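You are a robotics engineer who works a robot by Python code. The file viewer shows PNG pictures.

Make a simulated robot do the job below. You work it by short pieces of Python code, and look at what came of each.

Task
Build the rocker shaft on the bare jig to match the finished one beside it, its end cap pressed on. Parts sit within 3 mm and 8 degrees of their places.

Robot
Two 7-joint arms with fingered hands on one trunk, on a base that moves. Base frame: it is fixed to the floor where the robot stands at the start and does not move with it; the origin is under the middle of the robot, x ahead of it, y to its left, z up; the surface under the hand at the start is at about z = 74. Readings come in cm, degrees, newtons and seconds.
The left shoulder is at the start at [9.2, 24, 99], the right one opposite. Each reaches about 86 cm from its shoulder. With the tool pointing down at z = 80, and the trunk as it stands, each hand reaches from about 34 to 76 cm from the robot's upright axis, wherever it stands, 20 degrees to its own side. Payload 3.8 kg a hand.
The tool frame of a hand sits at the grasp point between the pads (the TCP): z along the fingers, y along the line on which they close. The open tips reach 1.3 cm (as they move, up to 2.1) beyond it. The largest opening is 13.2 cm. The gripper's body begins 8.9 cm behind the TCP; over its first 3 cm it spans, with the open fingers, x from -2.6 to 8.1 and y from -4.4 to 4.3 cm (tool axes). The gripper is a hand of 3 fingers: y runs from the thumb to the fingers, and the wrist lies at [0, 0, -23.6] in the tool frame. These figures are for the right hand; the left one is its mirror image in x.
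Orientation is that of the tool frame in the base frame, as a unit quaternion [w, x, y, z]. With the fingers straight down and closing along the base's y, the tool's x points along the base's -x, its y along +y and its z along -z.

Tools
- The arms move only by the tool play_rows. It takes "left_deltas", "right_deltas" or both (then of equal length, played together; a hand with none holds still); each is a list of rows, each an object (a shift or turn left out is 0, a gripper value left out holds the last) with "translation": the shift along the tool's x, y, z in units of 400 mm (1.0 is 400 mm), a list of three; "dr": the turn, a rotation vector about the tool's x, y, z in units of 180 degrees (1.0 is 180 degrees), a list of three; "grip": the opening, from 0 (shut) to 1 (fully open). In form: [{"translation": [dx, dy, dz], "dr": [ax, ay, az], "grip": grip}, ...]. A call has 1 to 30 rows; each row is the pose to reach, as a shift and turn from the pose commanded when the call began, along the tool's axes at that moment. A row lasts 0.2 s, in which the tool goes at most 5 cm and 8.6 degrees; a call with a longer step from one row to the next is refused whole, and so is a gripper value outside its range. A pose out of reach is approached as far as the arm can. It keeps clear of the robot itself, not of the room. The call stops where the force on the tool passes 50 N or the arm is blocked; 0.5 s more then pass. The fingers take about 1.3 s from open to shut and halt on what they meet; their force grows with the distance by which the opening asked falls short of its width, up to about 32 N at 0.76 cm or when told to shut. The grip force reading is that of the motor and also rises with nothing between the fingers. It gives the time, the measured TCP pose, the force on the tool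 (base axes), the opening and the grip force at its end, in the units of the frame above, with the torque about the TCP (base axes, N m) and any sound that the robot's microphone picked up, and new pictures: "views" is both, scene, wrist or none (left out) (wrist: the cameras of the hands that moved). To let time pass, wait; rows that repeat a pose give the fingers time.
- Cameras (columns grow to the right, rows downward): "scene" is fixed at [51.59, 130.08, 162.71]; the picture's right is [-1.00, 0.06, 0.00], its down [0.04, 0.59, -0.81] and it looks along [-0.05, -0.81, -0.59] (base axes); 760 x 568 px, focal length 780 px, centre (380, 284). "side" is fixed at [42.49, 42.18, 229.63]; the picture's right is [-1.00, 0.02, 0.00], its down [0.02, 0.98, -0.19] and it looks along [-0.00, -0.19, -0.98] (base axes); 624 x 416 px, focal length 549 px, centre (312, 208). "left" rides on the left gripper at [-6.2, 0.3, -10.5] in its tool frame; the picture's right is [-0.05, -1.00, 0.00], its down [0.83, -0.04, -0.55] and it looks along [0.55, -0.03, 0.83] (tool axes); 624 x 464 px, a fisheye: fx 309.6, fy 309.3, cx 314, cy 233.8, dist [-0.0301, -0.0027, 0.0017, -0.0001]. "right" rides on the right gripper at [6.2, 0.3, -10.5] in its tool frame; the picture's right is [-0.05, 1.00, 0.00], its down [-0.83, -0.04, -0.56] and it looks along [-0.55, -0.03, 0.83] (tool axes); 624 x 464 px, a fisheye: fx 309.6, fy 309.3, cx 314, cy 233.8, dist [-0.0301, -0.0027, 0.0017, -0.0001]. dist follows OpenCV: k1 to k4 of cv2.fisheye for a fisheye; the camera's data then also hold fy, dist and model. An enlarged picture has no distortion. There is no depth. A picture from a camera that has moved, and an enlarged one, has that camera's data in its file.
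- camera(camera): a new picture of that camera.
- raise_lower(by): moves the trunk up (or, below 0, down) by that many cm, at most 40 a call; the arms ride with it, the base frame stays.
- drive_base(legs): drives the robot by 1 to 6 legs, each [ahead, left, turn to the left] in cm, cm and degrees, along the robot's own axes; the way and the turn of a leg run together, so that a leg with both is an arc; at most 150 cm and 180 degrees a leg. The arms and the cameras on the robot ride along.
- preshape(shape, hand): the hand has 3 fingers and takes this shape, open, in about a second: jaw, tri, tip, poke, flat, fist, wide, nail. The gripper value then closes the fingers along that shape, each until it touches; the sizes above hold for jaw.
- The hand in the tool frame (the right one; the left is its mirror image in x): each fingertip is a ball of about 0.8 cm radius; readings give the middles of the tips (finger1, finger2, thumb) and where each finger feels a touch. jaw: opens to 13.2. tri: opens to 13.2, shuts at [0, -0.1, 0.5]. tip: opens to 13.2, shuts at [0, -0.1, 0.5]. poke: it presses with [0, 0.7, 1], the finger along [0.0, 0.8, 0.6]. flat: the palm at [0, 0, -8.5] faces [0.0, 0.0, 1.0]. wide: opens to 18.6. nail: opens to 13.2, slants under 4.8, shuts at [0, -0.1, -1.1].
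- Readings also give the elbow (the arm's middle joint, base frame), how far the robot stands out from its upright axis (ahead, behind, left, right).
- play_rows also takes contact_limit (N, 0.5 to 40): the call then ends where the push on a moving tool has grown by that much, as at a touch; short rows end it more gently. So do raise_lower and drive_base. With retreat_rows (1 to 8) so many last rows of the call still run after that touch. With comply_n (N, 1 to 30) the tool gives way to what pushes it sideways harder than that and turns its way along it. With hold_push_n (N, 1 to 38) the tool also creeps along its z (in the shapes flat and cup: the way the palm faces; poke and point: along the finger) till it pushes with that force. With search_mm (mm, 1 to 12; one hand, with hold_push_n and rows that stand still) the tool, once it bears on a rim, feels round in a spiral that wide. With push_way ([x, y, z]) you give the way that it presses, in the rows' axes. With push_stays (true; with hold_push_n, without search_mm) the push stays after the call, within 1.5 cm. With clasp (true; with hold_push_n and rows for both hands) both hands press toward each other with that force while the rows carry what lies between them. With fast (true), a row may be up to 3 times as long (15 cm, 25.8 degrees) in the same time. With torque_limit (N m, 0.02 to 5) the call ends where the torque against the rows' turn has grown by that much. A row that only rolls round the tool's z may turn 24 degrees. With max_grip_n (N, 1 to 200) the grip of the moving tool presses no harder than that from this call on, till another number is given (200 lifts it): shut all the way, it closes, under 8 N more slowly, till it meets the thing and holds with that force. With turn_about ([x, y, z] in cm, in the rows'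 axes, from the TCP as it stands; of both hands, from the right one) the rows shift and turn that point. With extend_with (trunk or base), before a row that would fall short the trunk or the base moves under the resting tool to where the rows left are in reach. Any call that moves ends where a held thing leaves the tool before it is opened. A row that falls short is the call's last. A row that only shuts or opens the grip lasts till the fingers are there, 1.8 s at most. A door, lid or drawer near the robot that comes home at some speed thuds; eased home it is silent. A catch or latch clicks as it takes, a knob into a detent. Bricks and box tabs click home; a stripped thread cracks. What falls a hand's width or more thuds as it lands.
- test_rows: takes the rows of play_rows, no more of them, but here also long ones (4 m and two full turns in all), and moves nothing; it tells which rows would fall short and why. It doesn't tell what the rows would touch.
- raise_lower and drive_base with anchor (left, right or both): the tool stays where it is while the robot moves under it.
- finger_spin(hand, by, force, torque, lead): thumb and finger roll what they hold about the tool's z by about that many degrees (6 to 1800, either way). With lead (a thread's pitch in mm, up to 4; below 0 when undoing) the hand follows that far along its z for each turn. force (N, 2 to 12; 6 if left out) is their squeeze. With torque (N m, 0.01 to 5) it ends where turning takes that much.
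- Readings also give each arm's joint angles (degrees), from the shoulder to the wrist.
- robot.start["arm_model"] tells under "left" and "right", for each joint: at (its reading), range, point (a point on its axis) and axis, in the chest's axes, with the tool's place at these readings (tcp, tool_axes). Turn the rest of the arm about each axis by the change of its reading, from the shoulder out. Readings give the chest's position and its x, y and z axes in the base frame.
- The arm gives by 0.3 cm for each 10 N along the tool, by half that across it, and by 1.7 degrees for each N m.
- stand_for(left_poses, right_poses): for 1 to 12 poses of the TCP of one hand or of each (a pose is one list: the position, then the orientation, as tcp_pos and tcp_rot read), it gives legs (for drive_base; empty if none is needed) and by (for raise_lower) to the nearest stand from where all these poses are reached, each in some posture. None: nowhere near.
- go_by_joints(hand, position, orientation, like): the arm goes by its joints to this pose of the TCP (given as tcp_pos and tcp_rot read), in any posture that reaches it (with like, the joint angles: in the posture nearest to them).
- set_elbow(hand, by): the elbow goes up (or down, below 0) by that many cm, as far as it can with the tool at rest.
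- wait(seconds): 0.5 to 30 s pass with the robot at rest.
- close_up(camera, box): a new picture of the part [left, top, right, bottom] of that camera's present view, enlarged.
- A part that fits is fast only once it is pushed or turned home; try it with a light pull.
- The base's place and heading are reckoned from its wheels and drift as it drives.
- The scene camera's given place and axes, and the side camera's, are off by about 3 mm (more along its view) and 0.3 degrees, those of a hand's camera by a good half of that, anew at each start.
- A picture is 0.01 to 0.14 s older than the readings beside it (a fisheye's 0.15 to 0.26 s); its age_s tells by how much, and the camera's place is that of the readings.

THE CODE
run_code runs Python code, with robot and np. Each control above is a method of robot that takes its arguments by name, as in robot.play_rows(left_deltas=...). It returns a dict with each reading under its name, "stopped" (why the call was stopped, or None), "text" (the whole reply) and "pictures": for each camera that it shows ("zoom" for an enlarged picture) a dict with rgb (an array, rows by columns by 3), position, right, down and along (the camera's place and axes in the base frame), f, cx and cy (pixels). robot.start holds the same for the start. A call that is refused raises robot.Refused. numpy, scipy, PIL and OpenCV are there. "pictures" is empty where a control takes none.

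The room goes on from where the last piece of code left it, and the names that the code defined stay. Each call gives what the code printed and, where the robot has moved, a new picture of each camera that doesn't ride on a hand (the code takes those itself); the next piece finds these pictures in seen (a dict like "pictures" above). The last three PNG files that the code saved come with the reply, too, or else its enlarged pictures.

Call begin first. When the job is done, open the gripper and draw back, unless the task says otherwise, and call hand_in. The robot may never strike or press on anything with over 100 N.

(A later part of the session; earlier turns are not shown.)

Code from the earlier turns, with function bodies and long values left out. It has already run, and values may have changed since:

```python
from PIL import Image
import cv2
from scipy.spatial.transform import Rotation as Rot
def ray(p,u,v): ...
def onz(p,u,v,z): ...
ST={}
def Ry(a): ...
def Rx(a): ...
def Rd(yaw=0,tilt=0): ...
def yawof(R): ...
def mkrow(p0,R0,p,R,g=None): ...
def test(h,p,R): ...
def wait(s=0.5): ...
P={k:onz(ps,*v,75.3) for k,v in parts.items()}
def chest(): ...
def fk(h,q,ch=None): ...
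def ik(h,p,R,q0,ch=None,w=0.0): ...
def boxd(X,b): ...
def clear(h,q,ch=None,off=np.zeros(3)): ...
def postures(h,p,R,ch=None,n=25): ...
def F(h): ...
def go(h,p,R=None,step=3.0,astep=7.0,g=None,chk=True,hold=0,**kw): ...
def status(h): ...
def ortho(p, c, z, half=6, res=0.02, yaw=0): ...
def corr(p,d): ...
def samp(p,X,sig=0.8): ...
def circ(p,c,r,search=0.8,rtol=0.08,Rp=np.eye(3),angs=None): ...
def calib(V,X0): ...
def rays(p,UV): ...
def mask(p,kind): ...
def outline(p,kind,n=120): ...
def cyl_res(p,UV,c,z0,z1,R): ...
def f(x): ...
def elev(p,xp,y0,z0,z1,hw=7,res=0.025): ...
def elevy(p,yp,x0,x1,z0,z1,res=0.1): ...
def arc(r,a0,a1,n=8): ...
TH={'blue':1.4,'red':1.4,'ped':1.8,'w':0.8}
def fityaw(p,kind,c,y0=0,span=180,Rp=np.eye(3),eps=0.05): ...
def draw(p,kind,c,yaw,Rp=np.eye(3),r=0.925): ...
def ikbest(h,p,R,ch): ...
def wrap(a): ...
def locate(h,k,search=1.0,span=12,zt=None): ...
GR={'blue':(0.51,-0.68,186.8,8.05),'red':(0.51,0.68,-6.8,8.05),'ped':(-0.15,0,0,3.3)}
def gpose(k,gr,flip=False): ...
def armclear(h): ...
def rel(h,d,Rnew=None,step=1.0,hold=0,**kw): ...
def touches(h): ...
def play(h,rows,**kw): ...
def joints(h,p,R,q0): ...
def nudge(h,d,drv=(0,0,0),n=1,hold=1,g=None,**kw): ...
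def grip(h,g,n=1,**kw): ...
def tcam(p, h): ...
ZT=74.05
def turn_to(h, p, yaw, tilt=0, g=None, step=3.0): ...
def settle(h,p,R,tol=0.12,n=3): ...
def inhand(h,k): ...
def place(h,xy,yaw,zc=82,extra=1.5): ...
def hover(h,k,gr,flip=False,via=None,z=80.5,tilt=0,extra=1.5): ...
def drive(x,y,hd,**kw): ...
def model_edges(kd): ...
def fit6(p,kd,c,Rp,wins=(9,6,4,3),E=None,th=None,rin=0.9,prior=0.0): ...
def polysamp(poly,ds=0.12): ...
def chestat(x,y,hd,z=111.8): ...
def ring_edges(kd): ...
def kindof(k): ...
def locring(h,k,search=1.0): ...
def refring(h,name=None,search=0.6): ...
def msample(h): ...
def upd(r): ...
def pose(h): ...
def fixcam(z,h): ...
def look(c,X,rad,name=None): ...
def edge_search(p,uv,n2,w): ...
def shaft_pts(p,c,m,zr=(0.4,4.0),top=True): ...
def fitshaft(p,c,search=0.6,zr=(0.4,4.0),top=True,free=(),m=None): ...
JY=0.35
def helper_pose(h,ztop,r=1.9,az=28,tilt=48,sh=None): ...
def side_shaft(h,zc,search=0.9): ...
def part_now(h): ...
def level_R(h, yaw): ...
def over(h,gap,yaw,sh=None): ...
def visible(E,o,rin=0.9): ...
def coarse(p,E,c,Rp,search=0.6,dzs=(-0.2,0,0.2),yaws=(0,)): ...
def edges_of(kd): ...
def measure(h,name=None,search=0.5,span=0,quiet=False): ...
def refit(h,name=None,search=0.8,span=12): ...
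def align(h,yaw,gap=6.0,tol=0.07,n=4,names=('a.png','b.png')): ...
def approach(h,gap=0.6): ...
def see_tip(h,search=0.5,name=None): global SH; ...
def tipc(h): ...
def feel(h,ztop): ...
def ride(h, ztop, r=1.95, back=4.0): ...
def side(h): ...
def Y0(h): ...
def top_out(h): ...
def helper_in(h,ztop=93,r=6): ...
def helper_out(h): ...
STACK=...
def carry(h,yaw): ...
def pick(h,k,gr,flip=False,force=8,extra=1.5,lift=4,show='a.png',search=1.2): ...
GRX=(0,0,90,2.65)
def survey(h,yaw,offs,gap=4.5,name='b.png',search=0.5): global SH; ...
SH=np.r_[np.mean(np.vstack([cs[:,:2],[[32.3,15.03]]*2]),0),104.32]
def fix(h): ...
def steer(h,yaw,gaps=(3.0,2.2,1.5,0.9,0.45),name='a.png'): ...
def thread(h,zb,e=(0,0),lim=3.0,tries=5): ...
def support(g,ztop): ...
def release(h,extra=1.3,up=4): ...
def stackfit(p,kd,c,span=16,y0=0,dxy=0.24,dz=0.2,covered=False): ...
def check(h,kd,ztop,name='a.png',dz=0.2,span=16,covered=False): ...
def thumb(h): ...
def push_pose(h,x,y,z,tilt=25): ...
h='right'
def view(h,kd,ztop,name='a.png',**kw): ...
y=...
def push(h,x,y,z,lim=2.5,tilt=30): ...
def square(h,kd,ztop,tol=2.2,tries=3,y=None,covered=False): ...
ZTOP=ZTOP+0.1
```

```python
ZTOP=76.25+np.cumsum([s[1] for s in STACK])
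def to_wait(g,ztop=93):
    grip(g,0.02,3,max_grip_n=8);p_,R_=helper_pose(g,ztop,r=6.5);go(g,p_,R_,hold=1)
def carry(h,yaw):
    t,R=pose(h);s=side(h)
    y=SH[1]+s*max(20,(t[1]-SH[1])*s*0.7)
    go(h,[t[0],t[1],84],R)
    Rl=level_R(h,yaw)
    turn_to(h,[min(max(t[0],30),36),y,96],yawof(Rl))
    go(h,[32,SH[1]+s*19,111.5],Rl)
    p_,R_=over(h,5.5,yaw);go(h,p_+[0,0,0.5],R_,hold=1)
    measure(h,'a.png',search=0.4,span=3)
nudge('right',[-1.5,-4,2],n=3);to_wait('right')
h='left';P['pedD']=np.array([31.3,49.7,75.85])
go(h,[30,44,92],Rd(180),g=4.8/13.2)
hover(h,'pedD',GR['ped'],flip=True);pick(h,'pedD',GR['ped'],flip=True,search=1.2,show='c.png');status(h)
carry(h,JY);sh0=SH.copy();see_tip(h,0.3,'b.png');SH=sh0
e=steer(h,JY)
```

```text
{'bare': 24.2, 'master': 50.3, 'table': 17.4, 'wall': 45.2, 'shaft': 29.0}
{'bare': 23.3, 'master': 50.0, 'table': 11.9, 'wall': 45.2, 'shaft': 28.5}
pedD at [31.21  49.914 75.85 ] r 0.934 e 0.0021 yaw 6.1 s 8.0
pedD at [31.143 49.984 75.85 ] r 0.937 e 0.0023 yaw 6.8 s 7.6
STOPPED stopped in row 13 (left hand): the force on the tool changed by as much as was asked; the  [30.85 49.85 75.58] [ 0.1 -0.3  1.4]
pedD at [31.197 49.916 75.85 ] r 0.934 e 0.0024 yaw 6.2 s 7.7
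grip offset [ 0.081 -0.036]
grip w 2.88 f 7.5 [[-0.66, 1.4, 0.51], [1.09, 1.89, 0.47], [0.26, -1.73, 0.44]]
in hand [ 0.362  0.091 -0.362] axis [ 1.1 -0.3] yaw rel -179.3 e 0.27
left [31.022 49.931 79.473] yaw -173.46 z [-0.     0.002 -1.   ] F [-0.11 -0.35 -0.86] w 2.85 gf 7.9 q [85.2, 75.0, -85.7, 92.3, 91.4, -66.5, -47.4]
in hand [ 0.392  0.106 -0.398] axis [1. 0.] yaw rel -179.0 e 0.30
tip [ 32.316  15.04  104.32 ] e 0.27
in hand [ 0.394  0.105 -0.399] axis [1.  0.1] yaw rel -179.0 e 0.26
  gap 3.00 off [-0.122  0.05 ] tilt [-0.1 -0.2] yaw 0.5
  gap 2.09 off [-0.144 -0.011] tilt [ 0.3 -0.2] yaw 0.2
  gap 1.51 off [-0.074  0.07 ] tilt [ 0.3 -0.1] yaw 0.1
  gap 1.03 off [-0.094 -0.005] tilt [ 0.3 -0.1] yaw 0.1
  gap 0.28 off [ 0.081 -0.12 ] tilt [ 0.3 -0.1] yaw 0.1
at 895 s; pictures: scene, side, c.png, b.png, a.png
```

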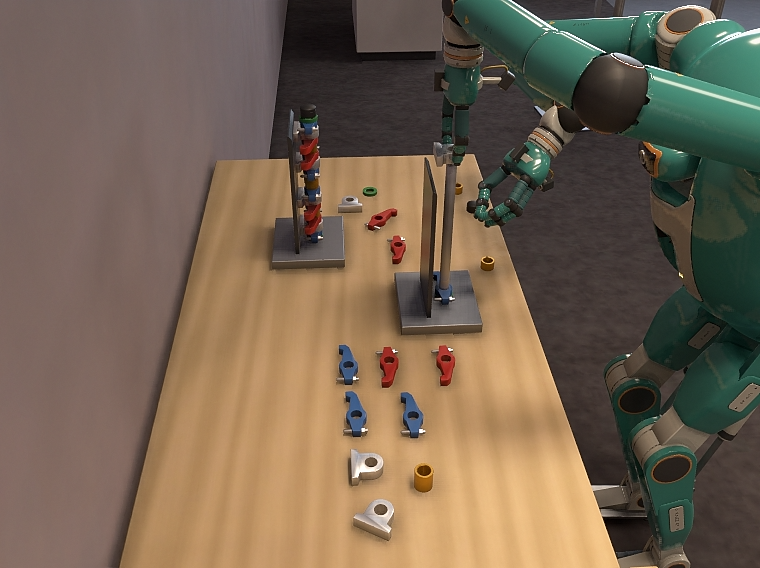

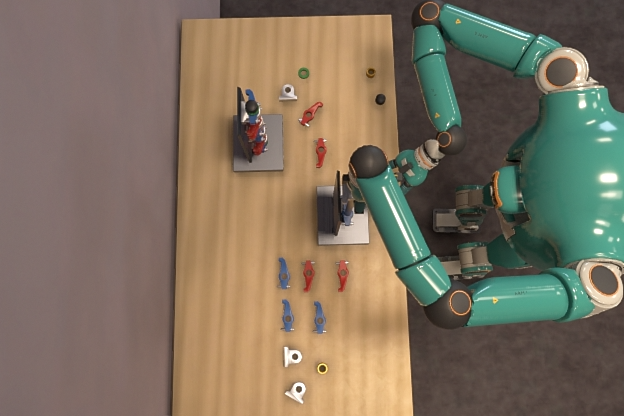

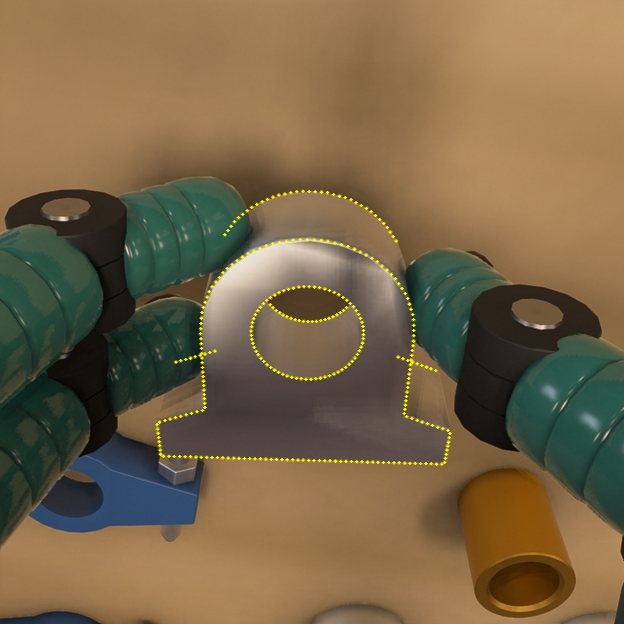

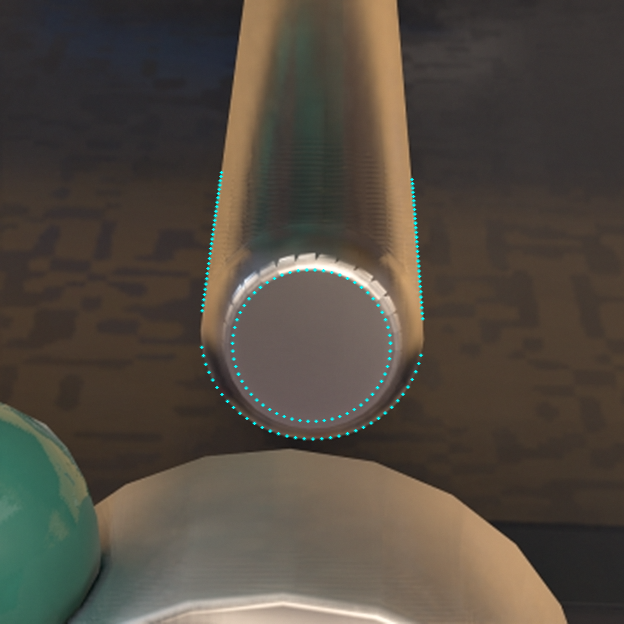

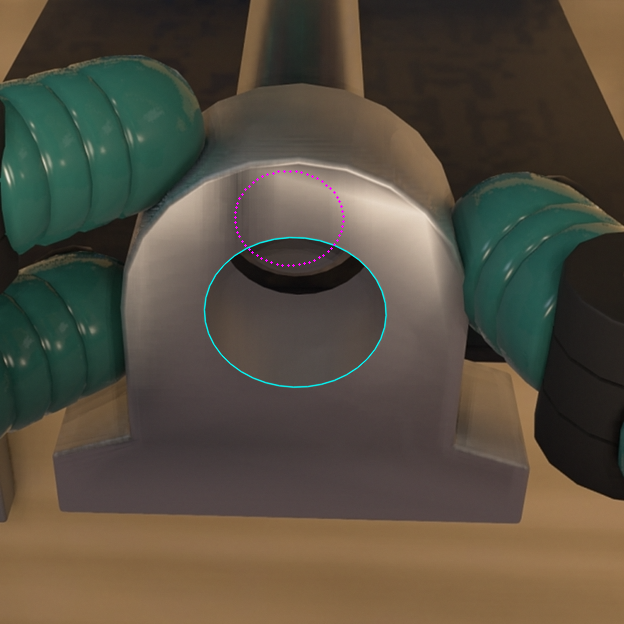

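```python
ok=thread(h,99.3,e*0.3,tries=7);print(ok)
look('scene',[31,15,101],8,'a.png');status('left')
```

```text
bottom at [32.217 15.081 99.444] F [ 0.04  0.12 -0.38]
True
left [ 31.84  15.19 100.84] yaw 179.08 z [ 0.012 -0.    -1.   ] F [ 0.04  0.12 -0.38] w 2.89 gf 7.8 q [117.1, 36.9, -79.4, 80.4, 103.2, -90.1, -22.5]
at 902 s; pictures: scene, side, a.png
```

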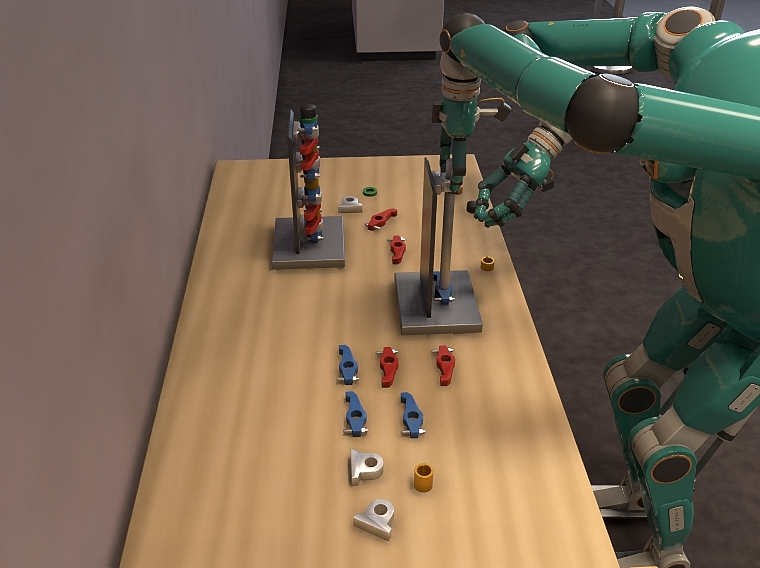

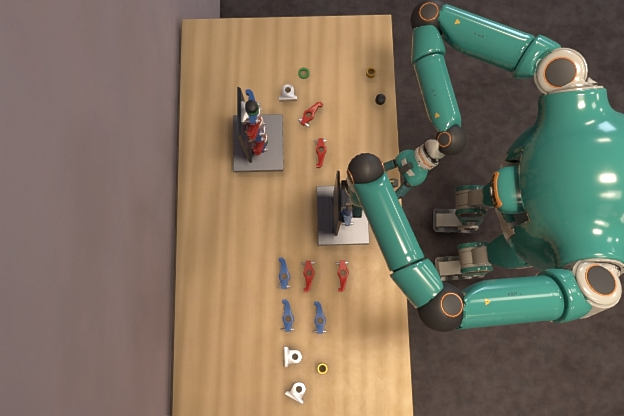

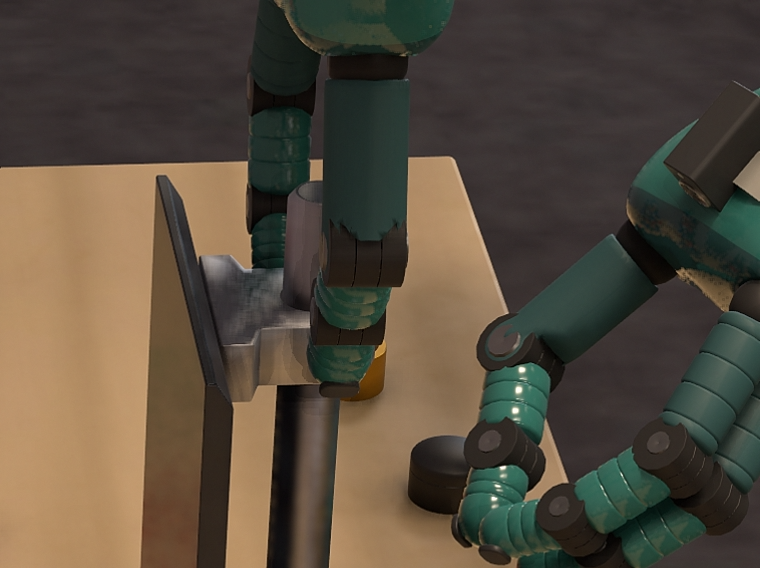

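```python
support('right',95.5);release('left',up=9);print(ST.get('right_touch'))
look('scene',[32,15,96],7,'c.png')
ride('right',ZTOP[1]+2.4,r=1.85)
look('scene',[32,15,79],7,'b.png')
go('right',*helper_pose('right',90,r=6));grip('right',0.73,2)
view('right','ped',ZTOP[2],'a.png',span=6);check('right','blue',ZTOP[1],None,covered=True)
```

```text
STOPPED stopped in row 10 (right hand): the force on the tool changed by as much as was asked; the [30.04 13.14 94.24] [-1.5 -0.5  0.7]
touch at r 1.7656418314902893 [30.618 14.566 94.862] [None, [-1.57, 0.82, 1.45], None]
now r 2.018037626727169 [ 0.24 -0.3  -0.18]
[None, [-1.78, 1.03, 0.38], None]
  tip [30.551 14.468 89.27 ] r 1.86 None
  tip [30.654 14.546 83.556] r 1.74 [None, [-1.65, 0.98, 0.98], None]
  tip [30.614 14.558 80.308] r 1.77 [None, [-1.88, 1.16, 0.13], None]
  tip [30.554 14.498 79.988] r 1.85 None
ped yaw 0.0 shift [-0.04 -0.1   0.1 ] s 1.93
blue yaw 0.5 shift [-0.1   0.    0.15] s 1.62
at 930 s; pictures: scene, side, c.png, b.png, a.png
```

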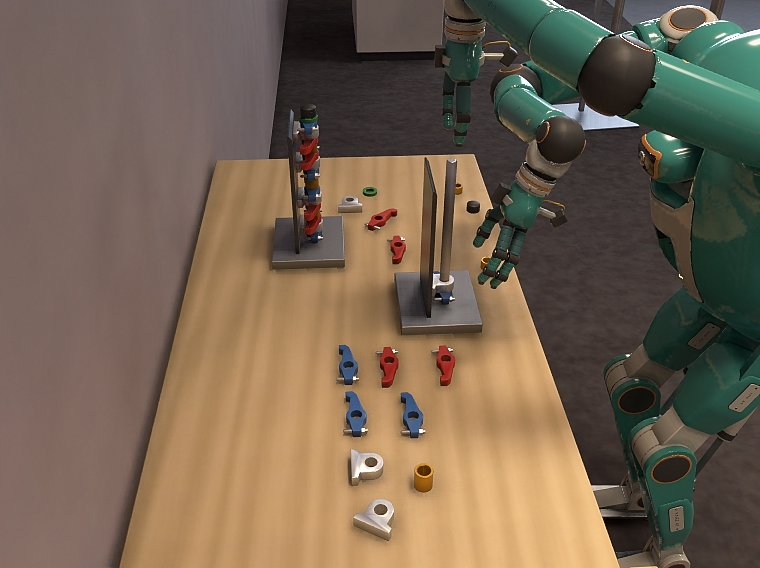

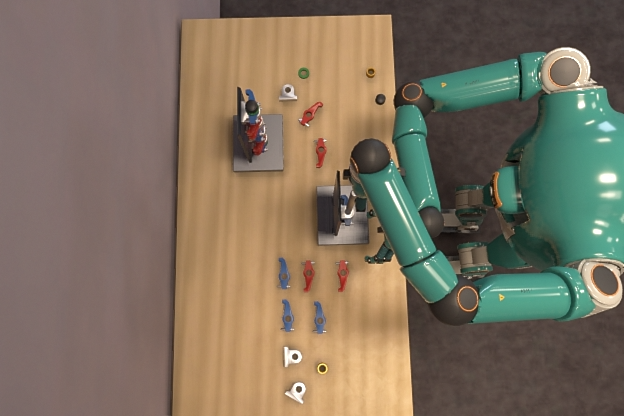

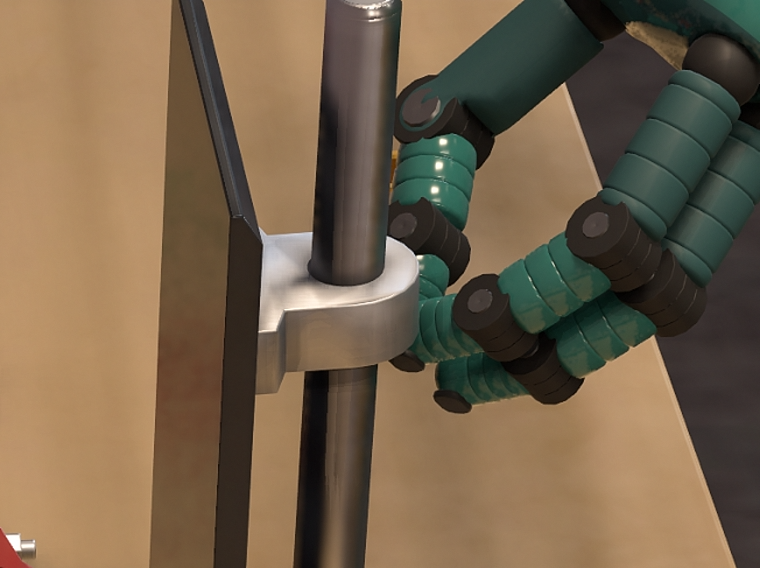

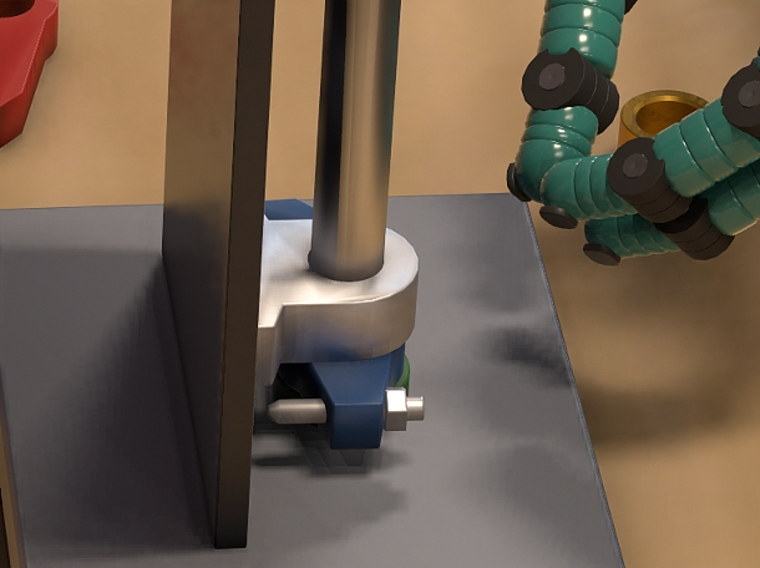

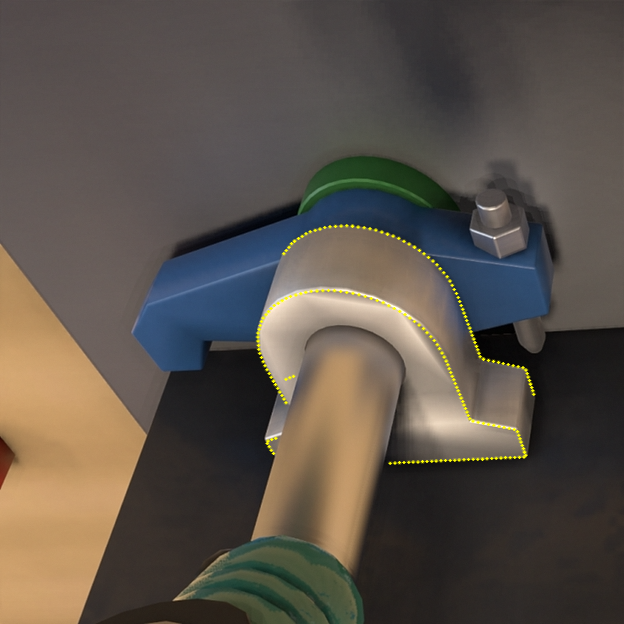

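```python
def fetch_rocker(h,k,search=1.0):
    hover(h,k,GRX,extra=1.7);pick(h,k,GRX,extra=1.7,search=search,show='c.png');carry(h,JY);return steer(h,JY)
nudge('right',[-1.5,-4,2],n=3);to_wait('right')
h='left';go(h,[31,38,109],Rd(130));go(h,[34,35,90],Rd(91),g=4.35/13.2)
e=fetch_rocker(h,'redD');status(h)
```

```text
{'bare': 5.3, 'master': 32.5, 'table': 17.4, 'wall': 42.4, 'shaft': 10.7}
{'bare': 4.7, 'master': 32.4, 'table': 12.1, 'wall': 42.6, 'shaft': 9.9}
redD at [33.712 31.413 75.45 ] r 0.933 e 0.0040 yaw 2.1 s 5.9
redD at [33.789 31.418 75.45 ] r 0.933 e 0.0043 yaw 2.1 s 5.7
STOPPED stopped in row 12 (left hand): the force on the tool changed by as much as was asked; the  [33.74 31.39 75.51] [ 0.8 -1.   0.1]
redD at [33.85  31.454 75.45 ] r 0.926 e 0.0053 yaw 2.1 s 6.0
grip offset [0.052 0.058]
grip w 2.5 f 8.2 [[-0.84, 1.59, 0.49], [0.67, 1.61, 0.48], [-0.06, -1.4, 0.39]]
in hand [-0.16   0.221 -0.08 ] axis [-1.6  0.5] yaw rel -93.3 e 0.27
in hand [-0.234  0.204 -0.243] axis [0.7 0.7] yaw rel -93.7 e 0.49
in hand [-0.239  0.205 -0.248] axis [0.7 0.7] yaw rel -93.7 e 0.49
  gap 2.95 off [-0.054  0.031] tilt [ 0.  -0.2] yaw 0.1
  gap 2.22 off [ 0.01 -0.05] tilt [ 0.1 -0.1] yaw 0.6
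  gap 1.57 off [-0.01 -0.03] tilt [ 0.1 -0.1] yaw 0.6
  gap 0.93 off [-0.01 -0.02] tilt [ 0.1 -0.1] yaw 0.6
  gap 0.38 off [-0.    0.01] tilt [ 0.1 -0.1] yaw 0.6
left [ 32.54   14.805 105.856] yaw 94.29 z [-0.012 -0.01  -1.   ] F [ 0.09 -0.13 -0.93] w 2.48 gf 7.9 q [119.7, 35.4, -73.9, 73.2, 104.8, -97.5, -110.6]
at 968 s; pictures: scene, side, c.png, a.png
```

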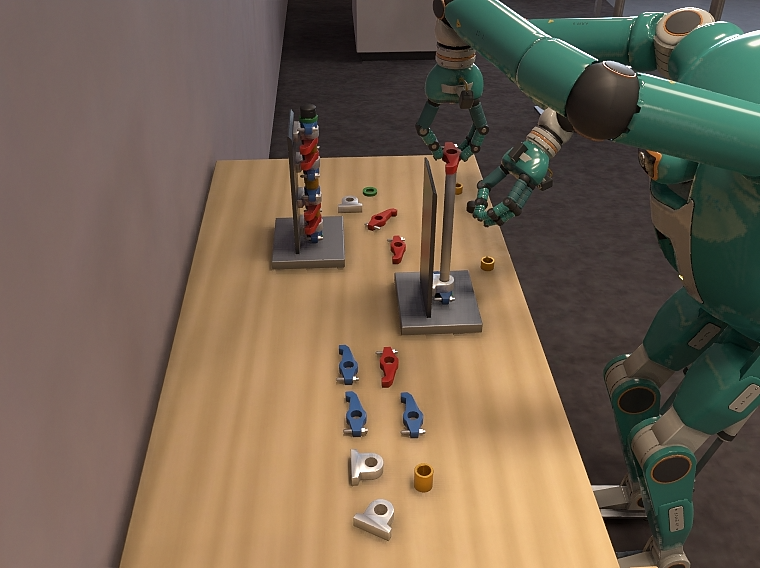

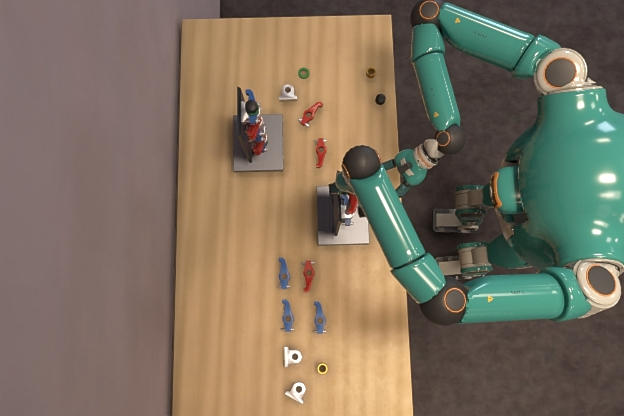

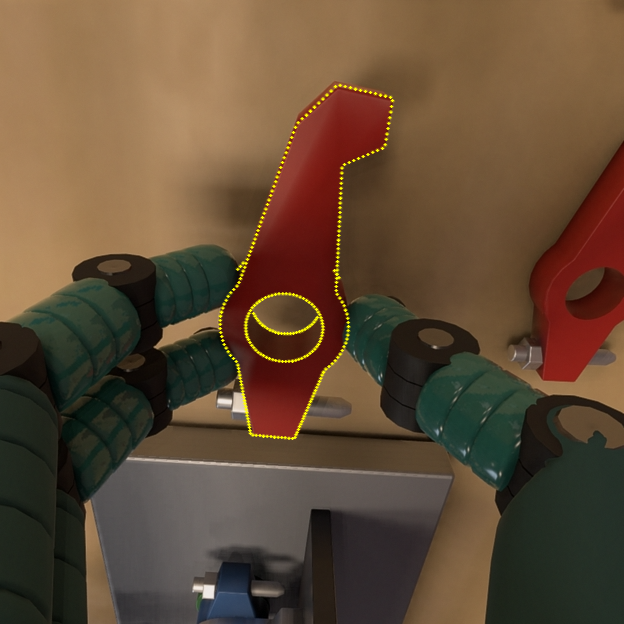

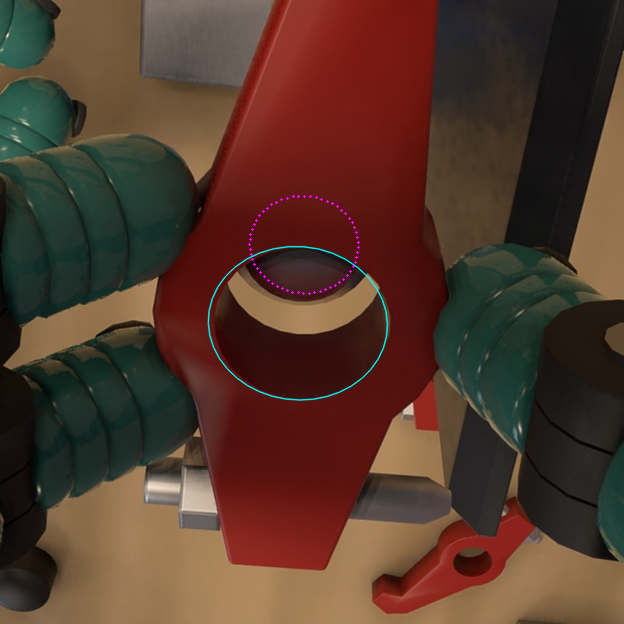

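```python
def other(h): return 'right' if h=='left' else 'left'
def lower_rocker(h,i,e):
    g=other(h);kd=STACK[i][0]
    assert thread(h,102.3,e*0.4),'not threaded'
    support(g,97.8);release(h);print(ST.get(g+'_touch'))
    nudge(h,[0,0,2]);go(h,[30,SH[1]+24*side(h),109],Rd(yawof(pose(h)[1])))
    ride(g,ZTOP[i-1]+2.4,r=1.85)
    go(g,*helper_pose(g,ZTOP[i]+6,r=6));y=square(g,kd,ZTOP[i]);look('scene',[32,15,ZTOP[i]],7,'b.png');return y
lower_rocker('left',3,e)
```

```text
bottom at [ 32.338  15.198 102.348] F [0.1  2.75 0.42]
STOPPED stopped in row 10 (right hand): the force on the tool changed by as much as was asked; the [29.94 13.27 96.59] [-0.5 -1.   0.5]
touch at r 1.8638547763622881 [30.525 14.534 97.162] [None, [-1.65, 0.79, 1.45], None]
now r 1.9281952681683732 [0.24 0.09 0.13]
[None, [-1.8, 0.81, 0.68], None]
  tip [30.546 14.569 91.451] r 1.83 [None, [-1.97, 0.92, 0.44], None]
  tip [30.602 14.606 85.946] r 1.77 [None, [-1.94, 0.83, 0.41], None]
  tip [30.522 14.556 81.746] r 1.86 [None, [-1.94, 0.94, 0.4], None]
red yaw 11.0 shift [-0.02  0.04  0.2 ] s 1.81
thumb to [-1.244  4.068 81.024] None
red yaw -0.25 shift [-0.14 -0.04  0.23] s 1.83
at 1015 s; pictures: scene, side, a.png, b.png
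```

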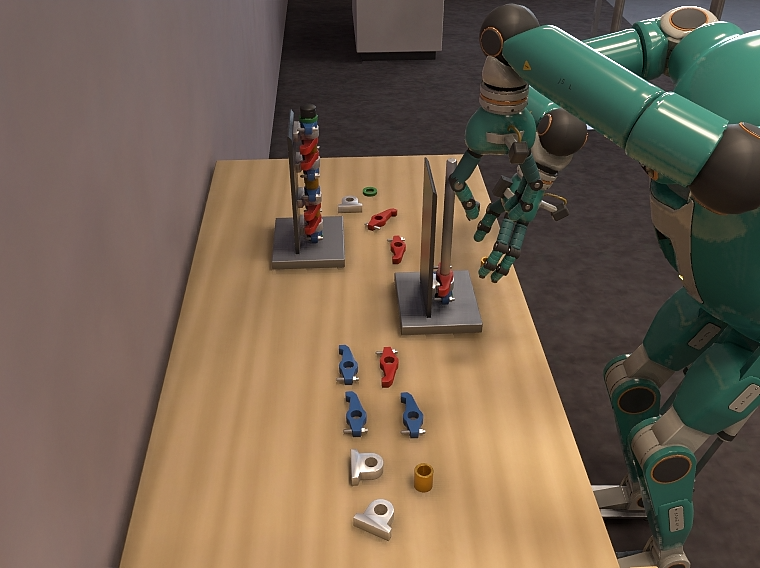

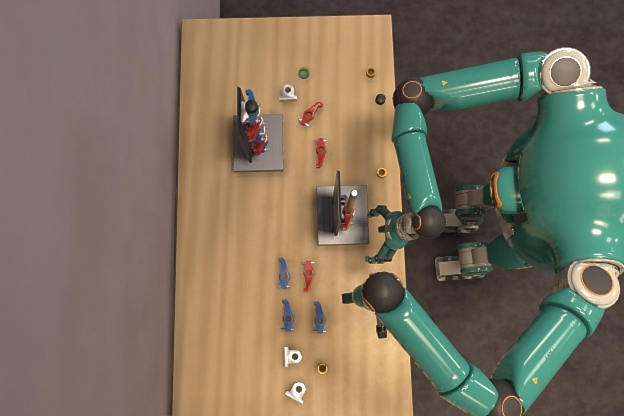

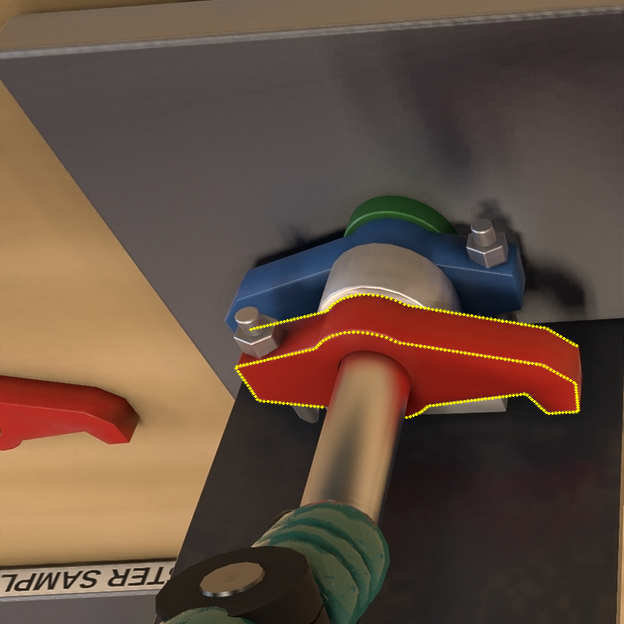

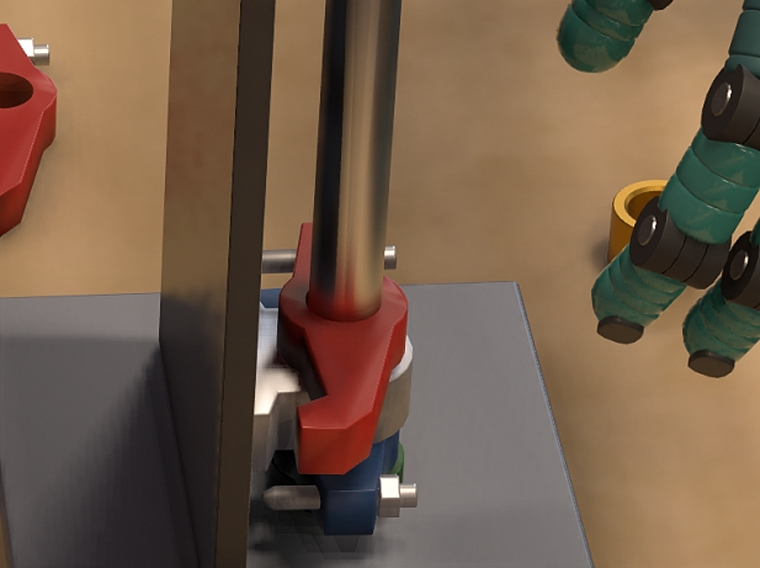

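```python
go('right',[25,0,90],Rd(0,15));go('right',[24,-12,82],Rd(0),g=1.0,hold=1)
turn_to('left',[30,40,108],180);helper_in('left')
wait(.5)
P['spB']=np.array([21.6,2.4,75]);P['spA']=np.array([23.9,-29.2,75]);P['cap']=np.array([21,-20.7,75])
V={k:[] for k in('spA','spB','cap')}
for tp,yw in (([18,-12,78.5],0),([12,2,78.5],0),([13,-25,78.5],0)):
    go('right',[tp[0],tp[1],80],Rd(yw),hold=1);wait(.5)
    for k in V:
        if (k=='spB' and tp[1]>-15) or (k!='spB' and tp[1]<0): V[k].append(look('right',P[k],2.8))
Image.fromarray(np.vstack([np.hstack([cv2.resize(V[k][i]['rgb'],(400,400)) for k in V]) for i in(0,1)])).save('a.png')
```

```text
at 1034 s; pictures: scene, side, a.png
```

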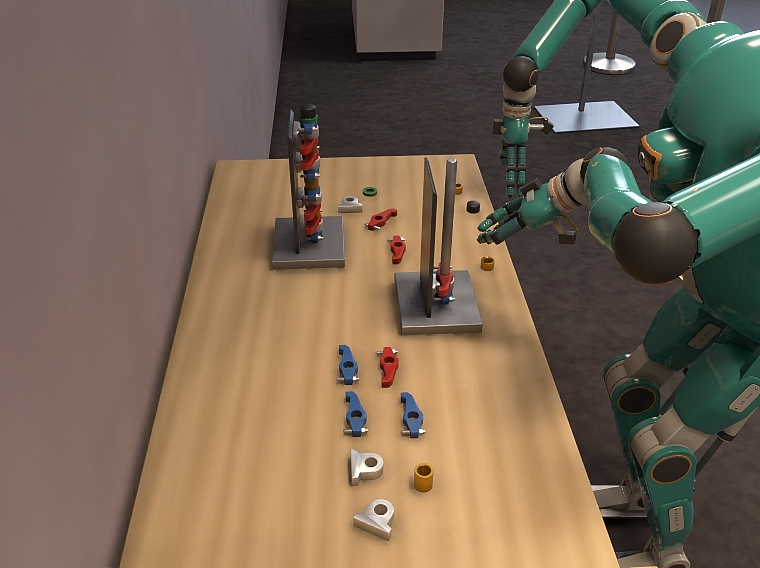

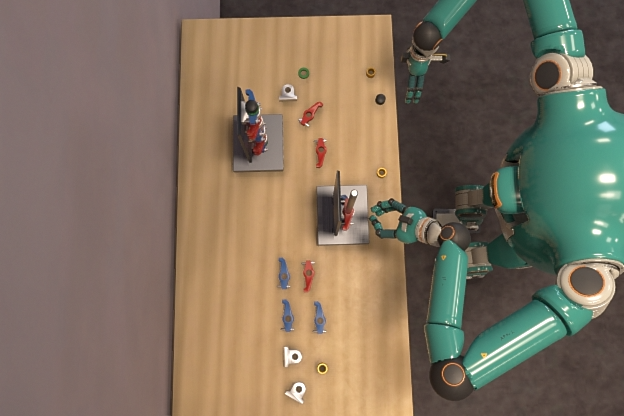

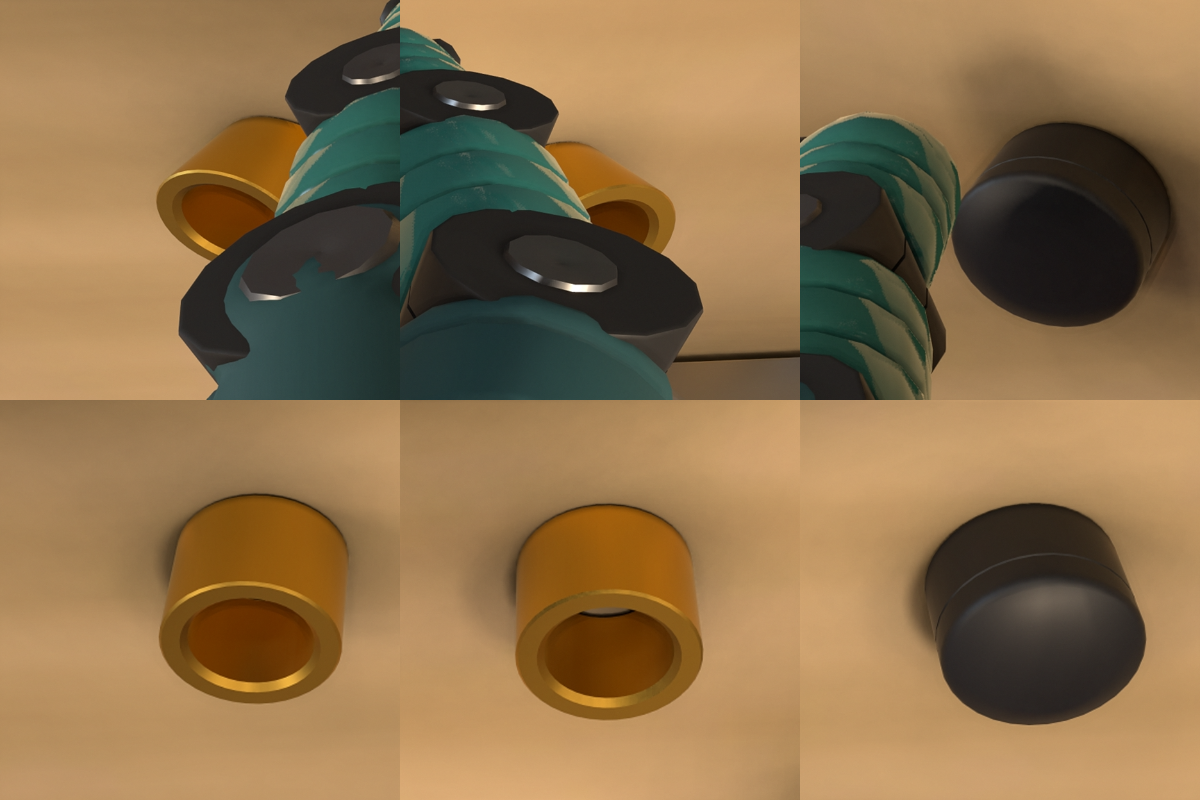

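```python
def hgt(z,b,t,l,r,s=1.56):
    B=onz(z,b[0]*s,b[1]*s,ZT);o,d=ray(z,t[0]*s,t[1]*s);L=np.linalg.norm(B[:2]-o[:2]);T=o+d*L/np.linalg.norm(d[:2])
    a,c=onz(z,l[0]*s,l[1]*s,T[2]),onz(z,r[0]*s,r[1]*s,T[2]);return T[2]-ZT,np.linalg.norm(a-c),(a+c)/2
print('spA',hgt(V['spA'][1],(258,94),(249,182),(159,237),(342,246)))
print('spB',hgt(V['spB'][1],(208,104),(208,190),(115,256),(303,253)))
print('cap',hgt(V['cap'][1],(228,103),(238,178),(141,256),(345,240)))
RO_SP=1.3;TH['spA']=TH['spB']=1.8;TH['spC']=3.2;TH['cap']=2.0
ims=[]
for k in('spA','spB'):
    z=V[k][1];c0=np.array({'spA':hgt(V['spA'][1],(258,94),(249,182),(159,237),(342,246))[2],'spB':hgt(V['spB'][1],(208,104),(208,190),(115,256),(303,253))[2]}[k]);c0[2]=ZT+1.8
    c,Rw=coarse(z,ring_edges(k),c0,np.eye(3),0.4);c,Rw,e,im=fit6(z,k,c,Rw,E=ring_edges(k),wins=(6,5,4,3));print(k,c,Rw[:,2],e);P[k]=c;ims.append(im)
Image.fromarray(np.hstack(ims)).save('a.png')
```

```text
spA (np.float64(1.750171845462873), np.float64(2.706777608982312), array([ 24.032, -28.417,  75.8  ]))
spB (np.float64(1.749893027587163), np.float64(2.686436745963088), array([21.798,  2.622, 75.8  ]))
cap (np.float64(1.6098723245673483), np.float64(2.970778920672379), array([ 21.397, -19.885,  75.66 ]))
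spA [ 23.354 -28.259  76.476] [ 0.006 -0.003  1.   ] 0.6972246423143926
spB [21.393  2.605 76.259] [ 0.01  -0.012  1.   ] 0.8000973207884536
at 1034 s; pictures: a.png
```

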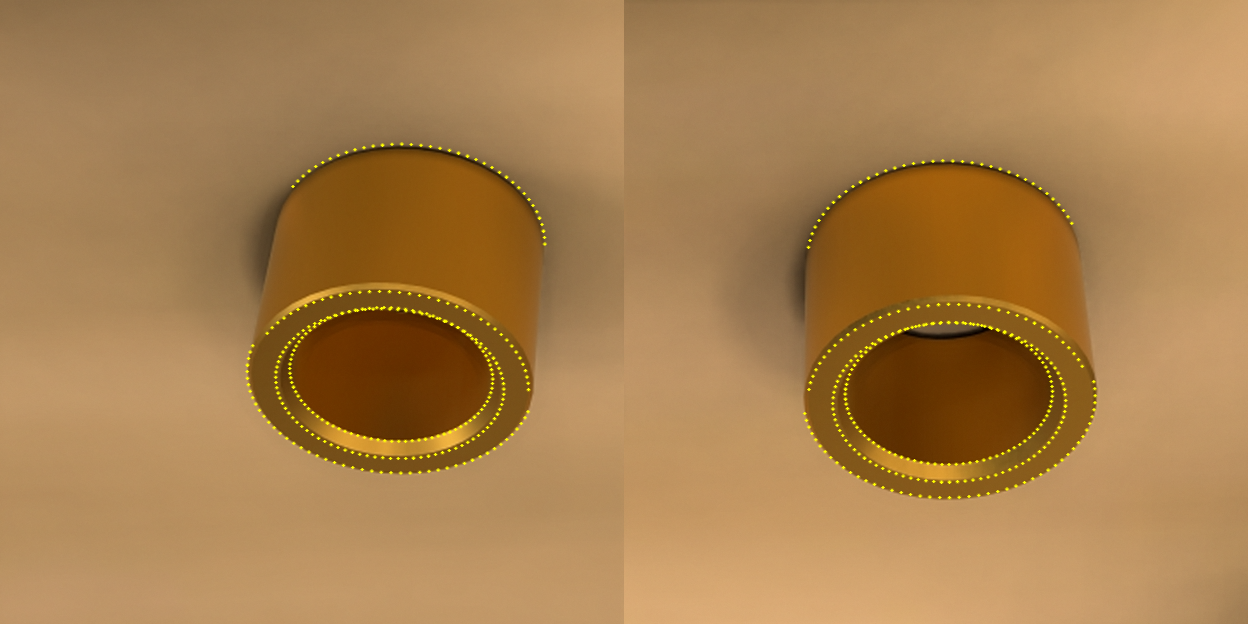

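```python
RO_SP=1.345
P['spA']=np.array([24.0,-28.4,75.85]);P['spB']=np.array([21.8,2.62,75.85]);P['cap']=np.array([21.4,-19.9,75.9])
def pickring(h,k,yaw,zt=None,force=8,name='c.png'):
    R=Rd(yaw);off=-R[:2,1]*0.12
    top=ZT+TH[k]
    go(h,[*(P[k][:2]+off),top+4.5],R,g=4.0/13.2,hold=1);locring(h,k,0.9)
    go(h,[*(P[k][:2]+off),top+1.9],R,hold=1);locring(h,k,0.4)
    t,R0=pose(h);nudge(h,np.r_[P[k][:2]+off-t[:2],-0.3],np.degrees(Rot.from_matrix(R@R0.T).as_rotvec()),hold=1)
    if zt is None:
        nudge(h,[0,0,-2.8],n=14,hold=0,contact_limit=3.0)
        if pose(h)[0][2]>75.8: raise Exception('touched too high')
        nudge(h,[0,0,0.12])
    else: nudge(h,[0,0,zt-pose(h)[0][2]],n=10,hold=1,contact_limit=3.0)
    locring(h,k,0.4);e=P[k][:2]+off-pose(h)[0][:2];print('grip offset',e)
    if np.linalg.norm(e)>0.15: nudge(h,np.r_[e,0.03],hold=1);locring(h,k,0.4)
    inhand(h,k);grip(h,0,3,max_grip_n=force);wait(.6)
    print('grip w',ST[h+'_grip_width'],'f',ST[h+'_grasp_force'],ST.get(h+'_touch'))
    if ST[h+'_grasp_force']<4 or any(x is None for x in ST.get(h+'_touch',[None])): raise Exception('odd grip')
    r=nudge(h,[0,0,4],n=5)
    if r['stopped']: raise Exception('lost')
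    measure(h,name,search=0.5)
h='right'
go(h,[20,-12,84],Rd(0));print(test(h,[21.8,2.6,75.3],Rd(0))['text'])
pickring(h,'spB',0);status(h);print(armclear(h))
go(h,[24,-6,84]);carry(h,0);sh0=SH.copy();see_tip(h,0.3,'b.png');SH=sh0
e=steer(h,0)
```

```text
every row is in reach
right fingertips at the last pose, as now bent (base frame): [[20.4, 10.0, 74.7], [22.8, 10.0, 74.8], [21.7, -4.9, 74.8]]
spB at [22.007  2.644 75.85 ] r 1.036 e 0.0020
spB at [21.834  2.659 75.85 ] r 1.037 e 0.0020
STOPPED stopped in row 12 (right hand): the force on the tool changed by as much as was asked; the [21.88  2.63 75.61] [-0.7 -0.9  0.8]
spB at [21.903  2.664 75.85 ] r 1.032 e 0.0018
grip offset [-0.066 -0.059]
grip w 2.07 f 7.6 [[0.68, 1.24, 0.53], [-0.81, 1.42, 0.46], [-0.02, -1.01, 0.46]]
in hand [ 0.027  0.281 -0.288] axis [0.  0.9] yaw rel 0.9 e 0.27
right [22.009  2.573 79.589] yaw -0.23 z [-0.    -0.006 -1.   ] F [-0.12  0.07 -0.51] w 2.07 gf 8.9 q [75.5, 50.8, -66.5, 113.7, 71.5, -88.4, -12.4]
{'bare': 9.0, 'master': 27.1, 'table': 10.9, 'wall': 54.6, 'shaft': 9.1}
in hand [ 0.011  0.241 -0.271] axis [-0.4 -0. ] yaw rel -1.7 e 0.43
tip [ 32.263  14.956 104.32 ] e 0.28
in hand [ 0.006  0.242 -0.264] axis [-0.3  0. ] yaw rel -1.7 e 0.27
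  gap 2.97 off [-0.171 -0.032] tilt [-0.1  0. ] yaw -1.6
  gap 2.28 off [ 0.044 -0.007] tilt [-0.1  0. ] yaw -1.6
  gap 1.41 off [ 0.019 -0.042] tilt [-0.1  0. ] yaw -1.6
  gap 0.99 off [ 0.044 -0.027] tilt [-0.1  0. ] yaw -1.6
  gap 0.45 off [0.004 0.028] tilt [-0.1  0. ] yaw -1.6
at 1063 s; pictures: scene, side, c.png, b.png, a.png
```

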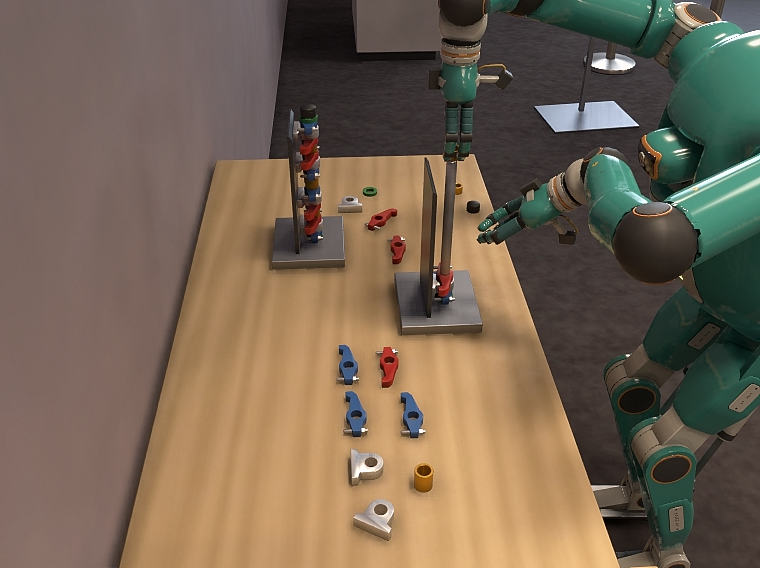

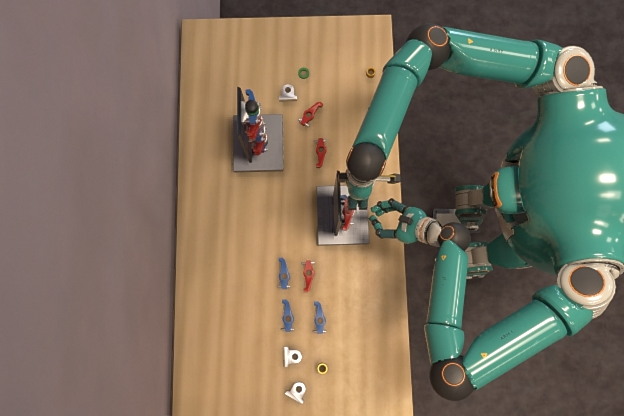

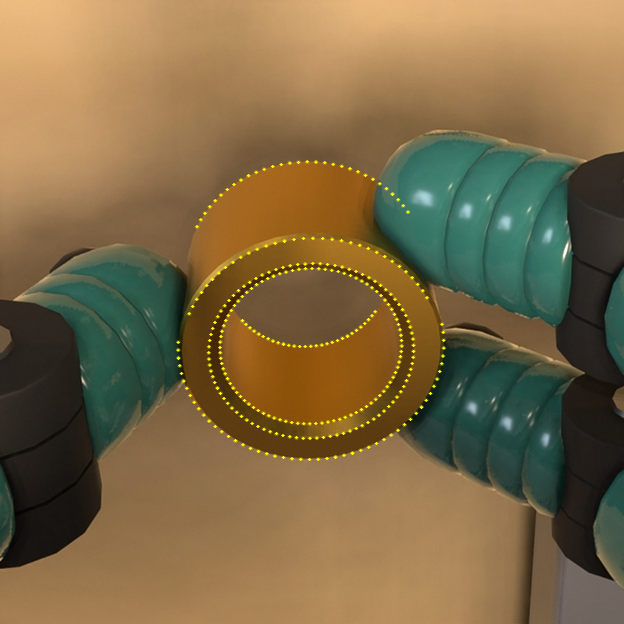

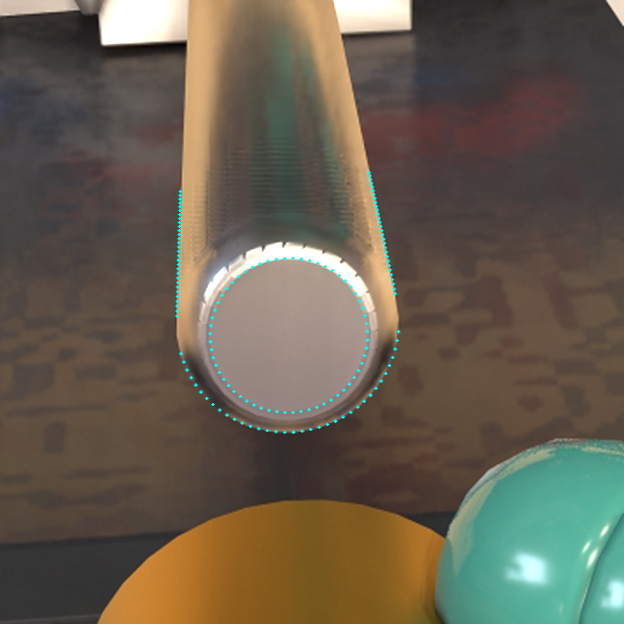

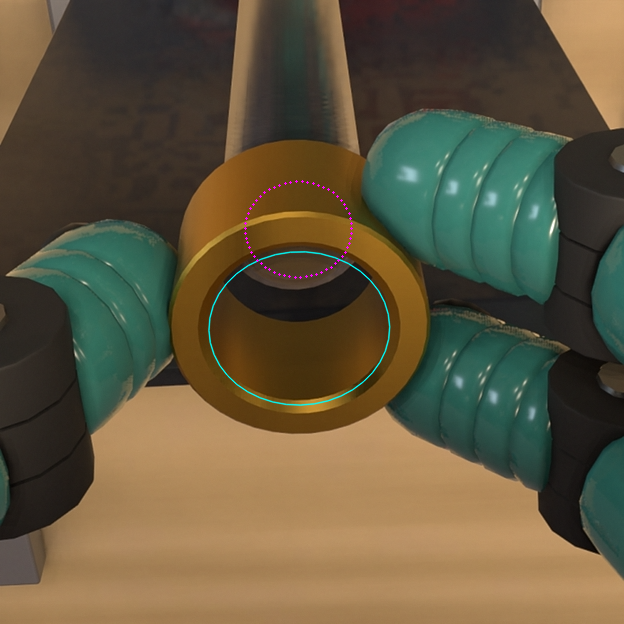

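```python
def snug(g,r=1.8):
    fix(g);c=tipc(g);v=SH[:2]-c[:2];L=np.linalg.norm(v)
    if L>r+0.08: nudge(g,np.r_[v/L*(L-r),0],hold=1,contact_limit=2.5);fix(g);print('snug r',np.linalg.norm(SH[:2]-tipc(g)[:2]))
assert thread(h,98.4,e*0.4,tries=7)
support('left',94.8);snug('left');release(h,up=9);print(ST.get('left_touch'))
look('scene',[32,15,96],6,'c.png')
top_out('right')
ride('left',ZTOP[3]+2.5,r=1.78)
look('scene',[32,15,82],7,'b.png')
go('left',*helper_pose('left',90,r=6));grip('left',0.73,2)
view('left','red',ZTOP[3],'a.png',covered=True)
```

```text
bottom at [32.316 14.972 98.304] F [-0.35  0.15 -0.28]
STOPPED stopped in row 11 (left hand): the force on the tool changed by as much as was asked; the  [29.97 16.94 93.46] [-1.4  1.4 -0.1]
touch at r 1.8363829873777597 [30.573 15.616 94.142] [None, [1.6, 0.73, 1.57], None]
now r 1.9947129069182128 [-0.07 -0.56 -0.28]
snug r 1.812289806013378
[None, [1.7, 0.95, 0.89], None]
  tip [30.685 15.755 88.35 ] r 1.78 [None, [1.74, 0.84, 0.7], None]
  tip [30.468 15.814 83.396] r 2.00 [None, [1.65, 0.93, 0.99], None]
red yaw -0.5 shift [-0.1  -0.2   0.14] s 1.63
at 1098 s; pictures: scene, side, c.png, b.png, a.png
```

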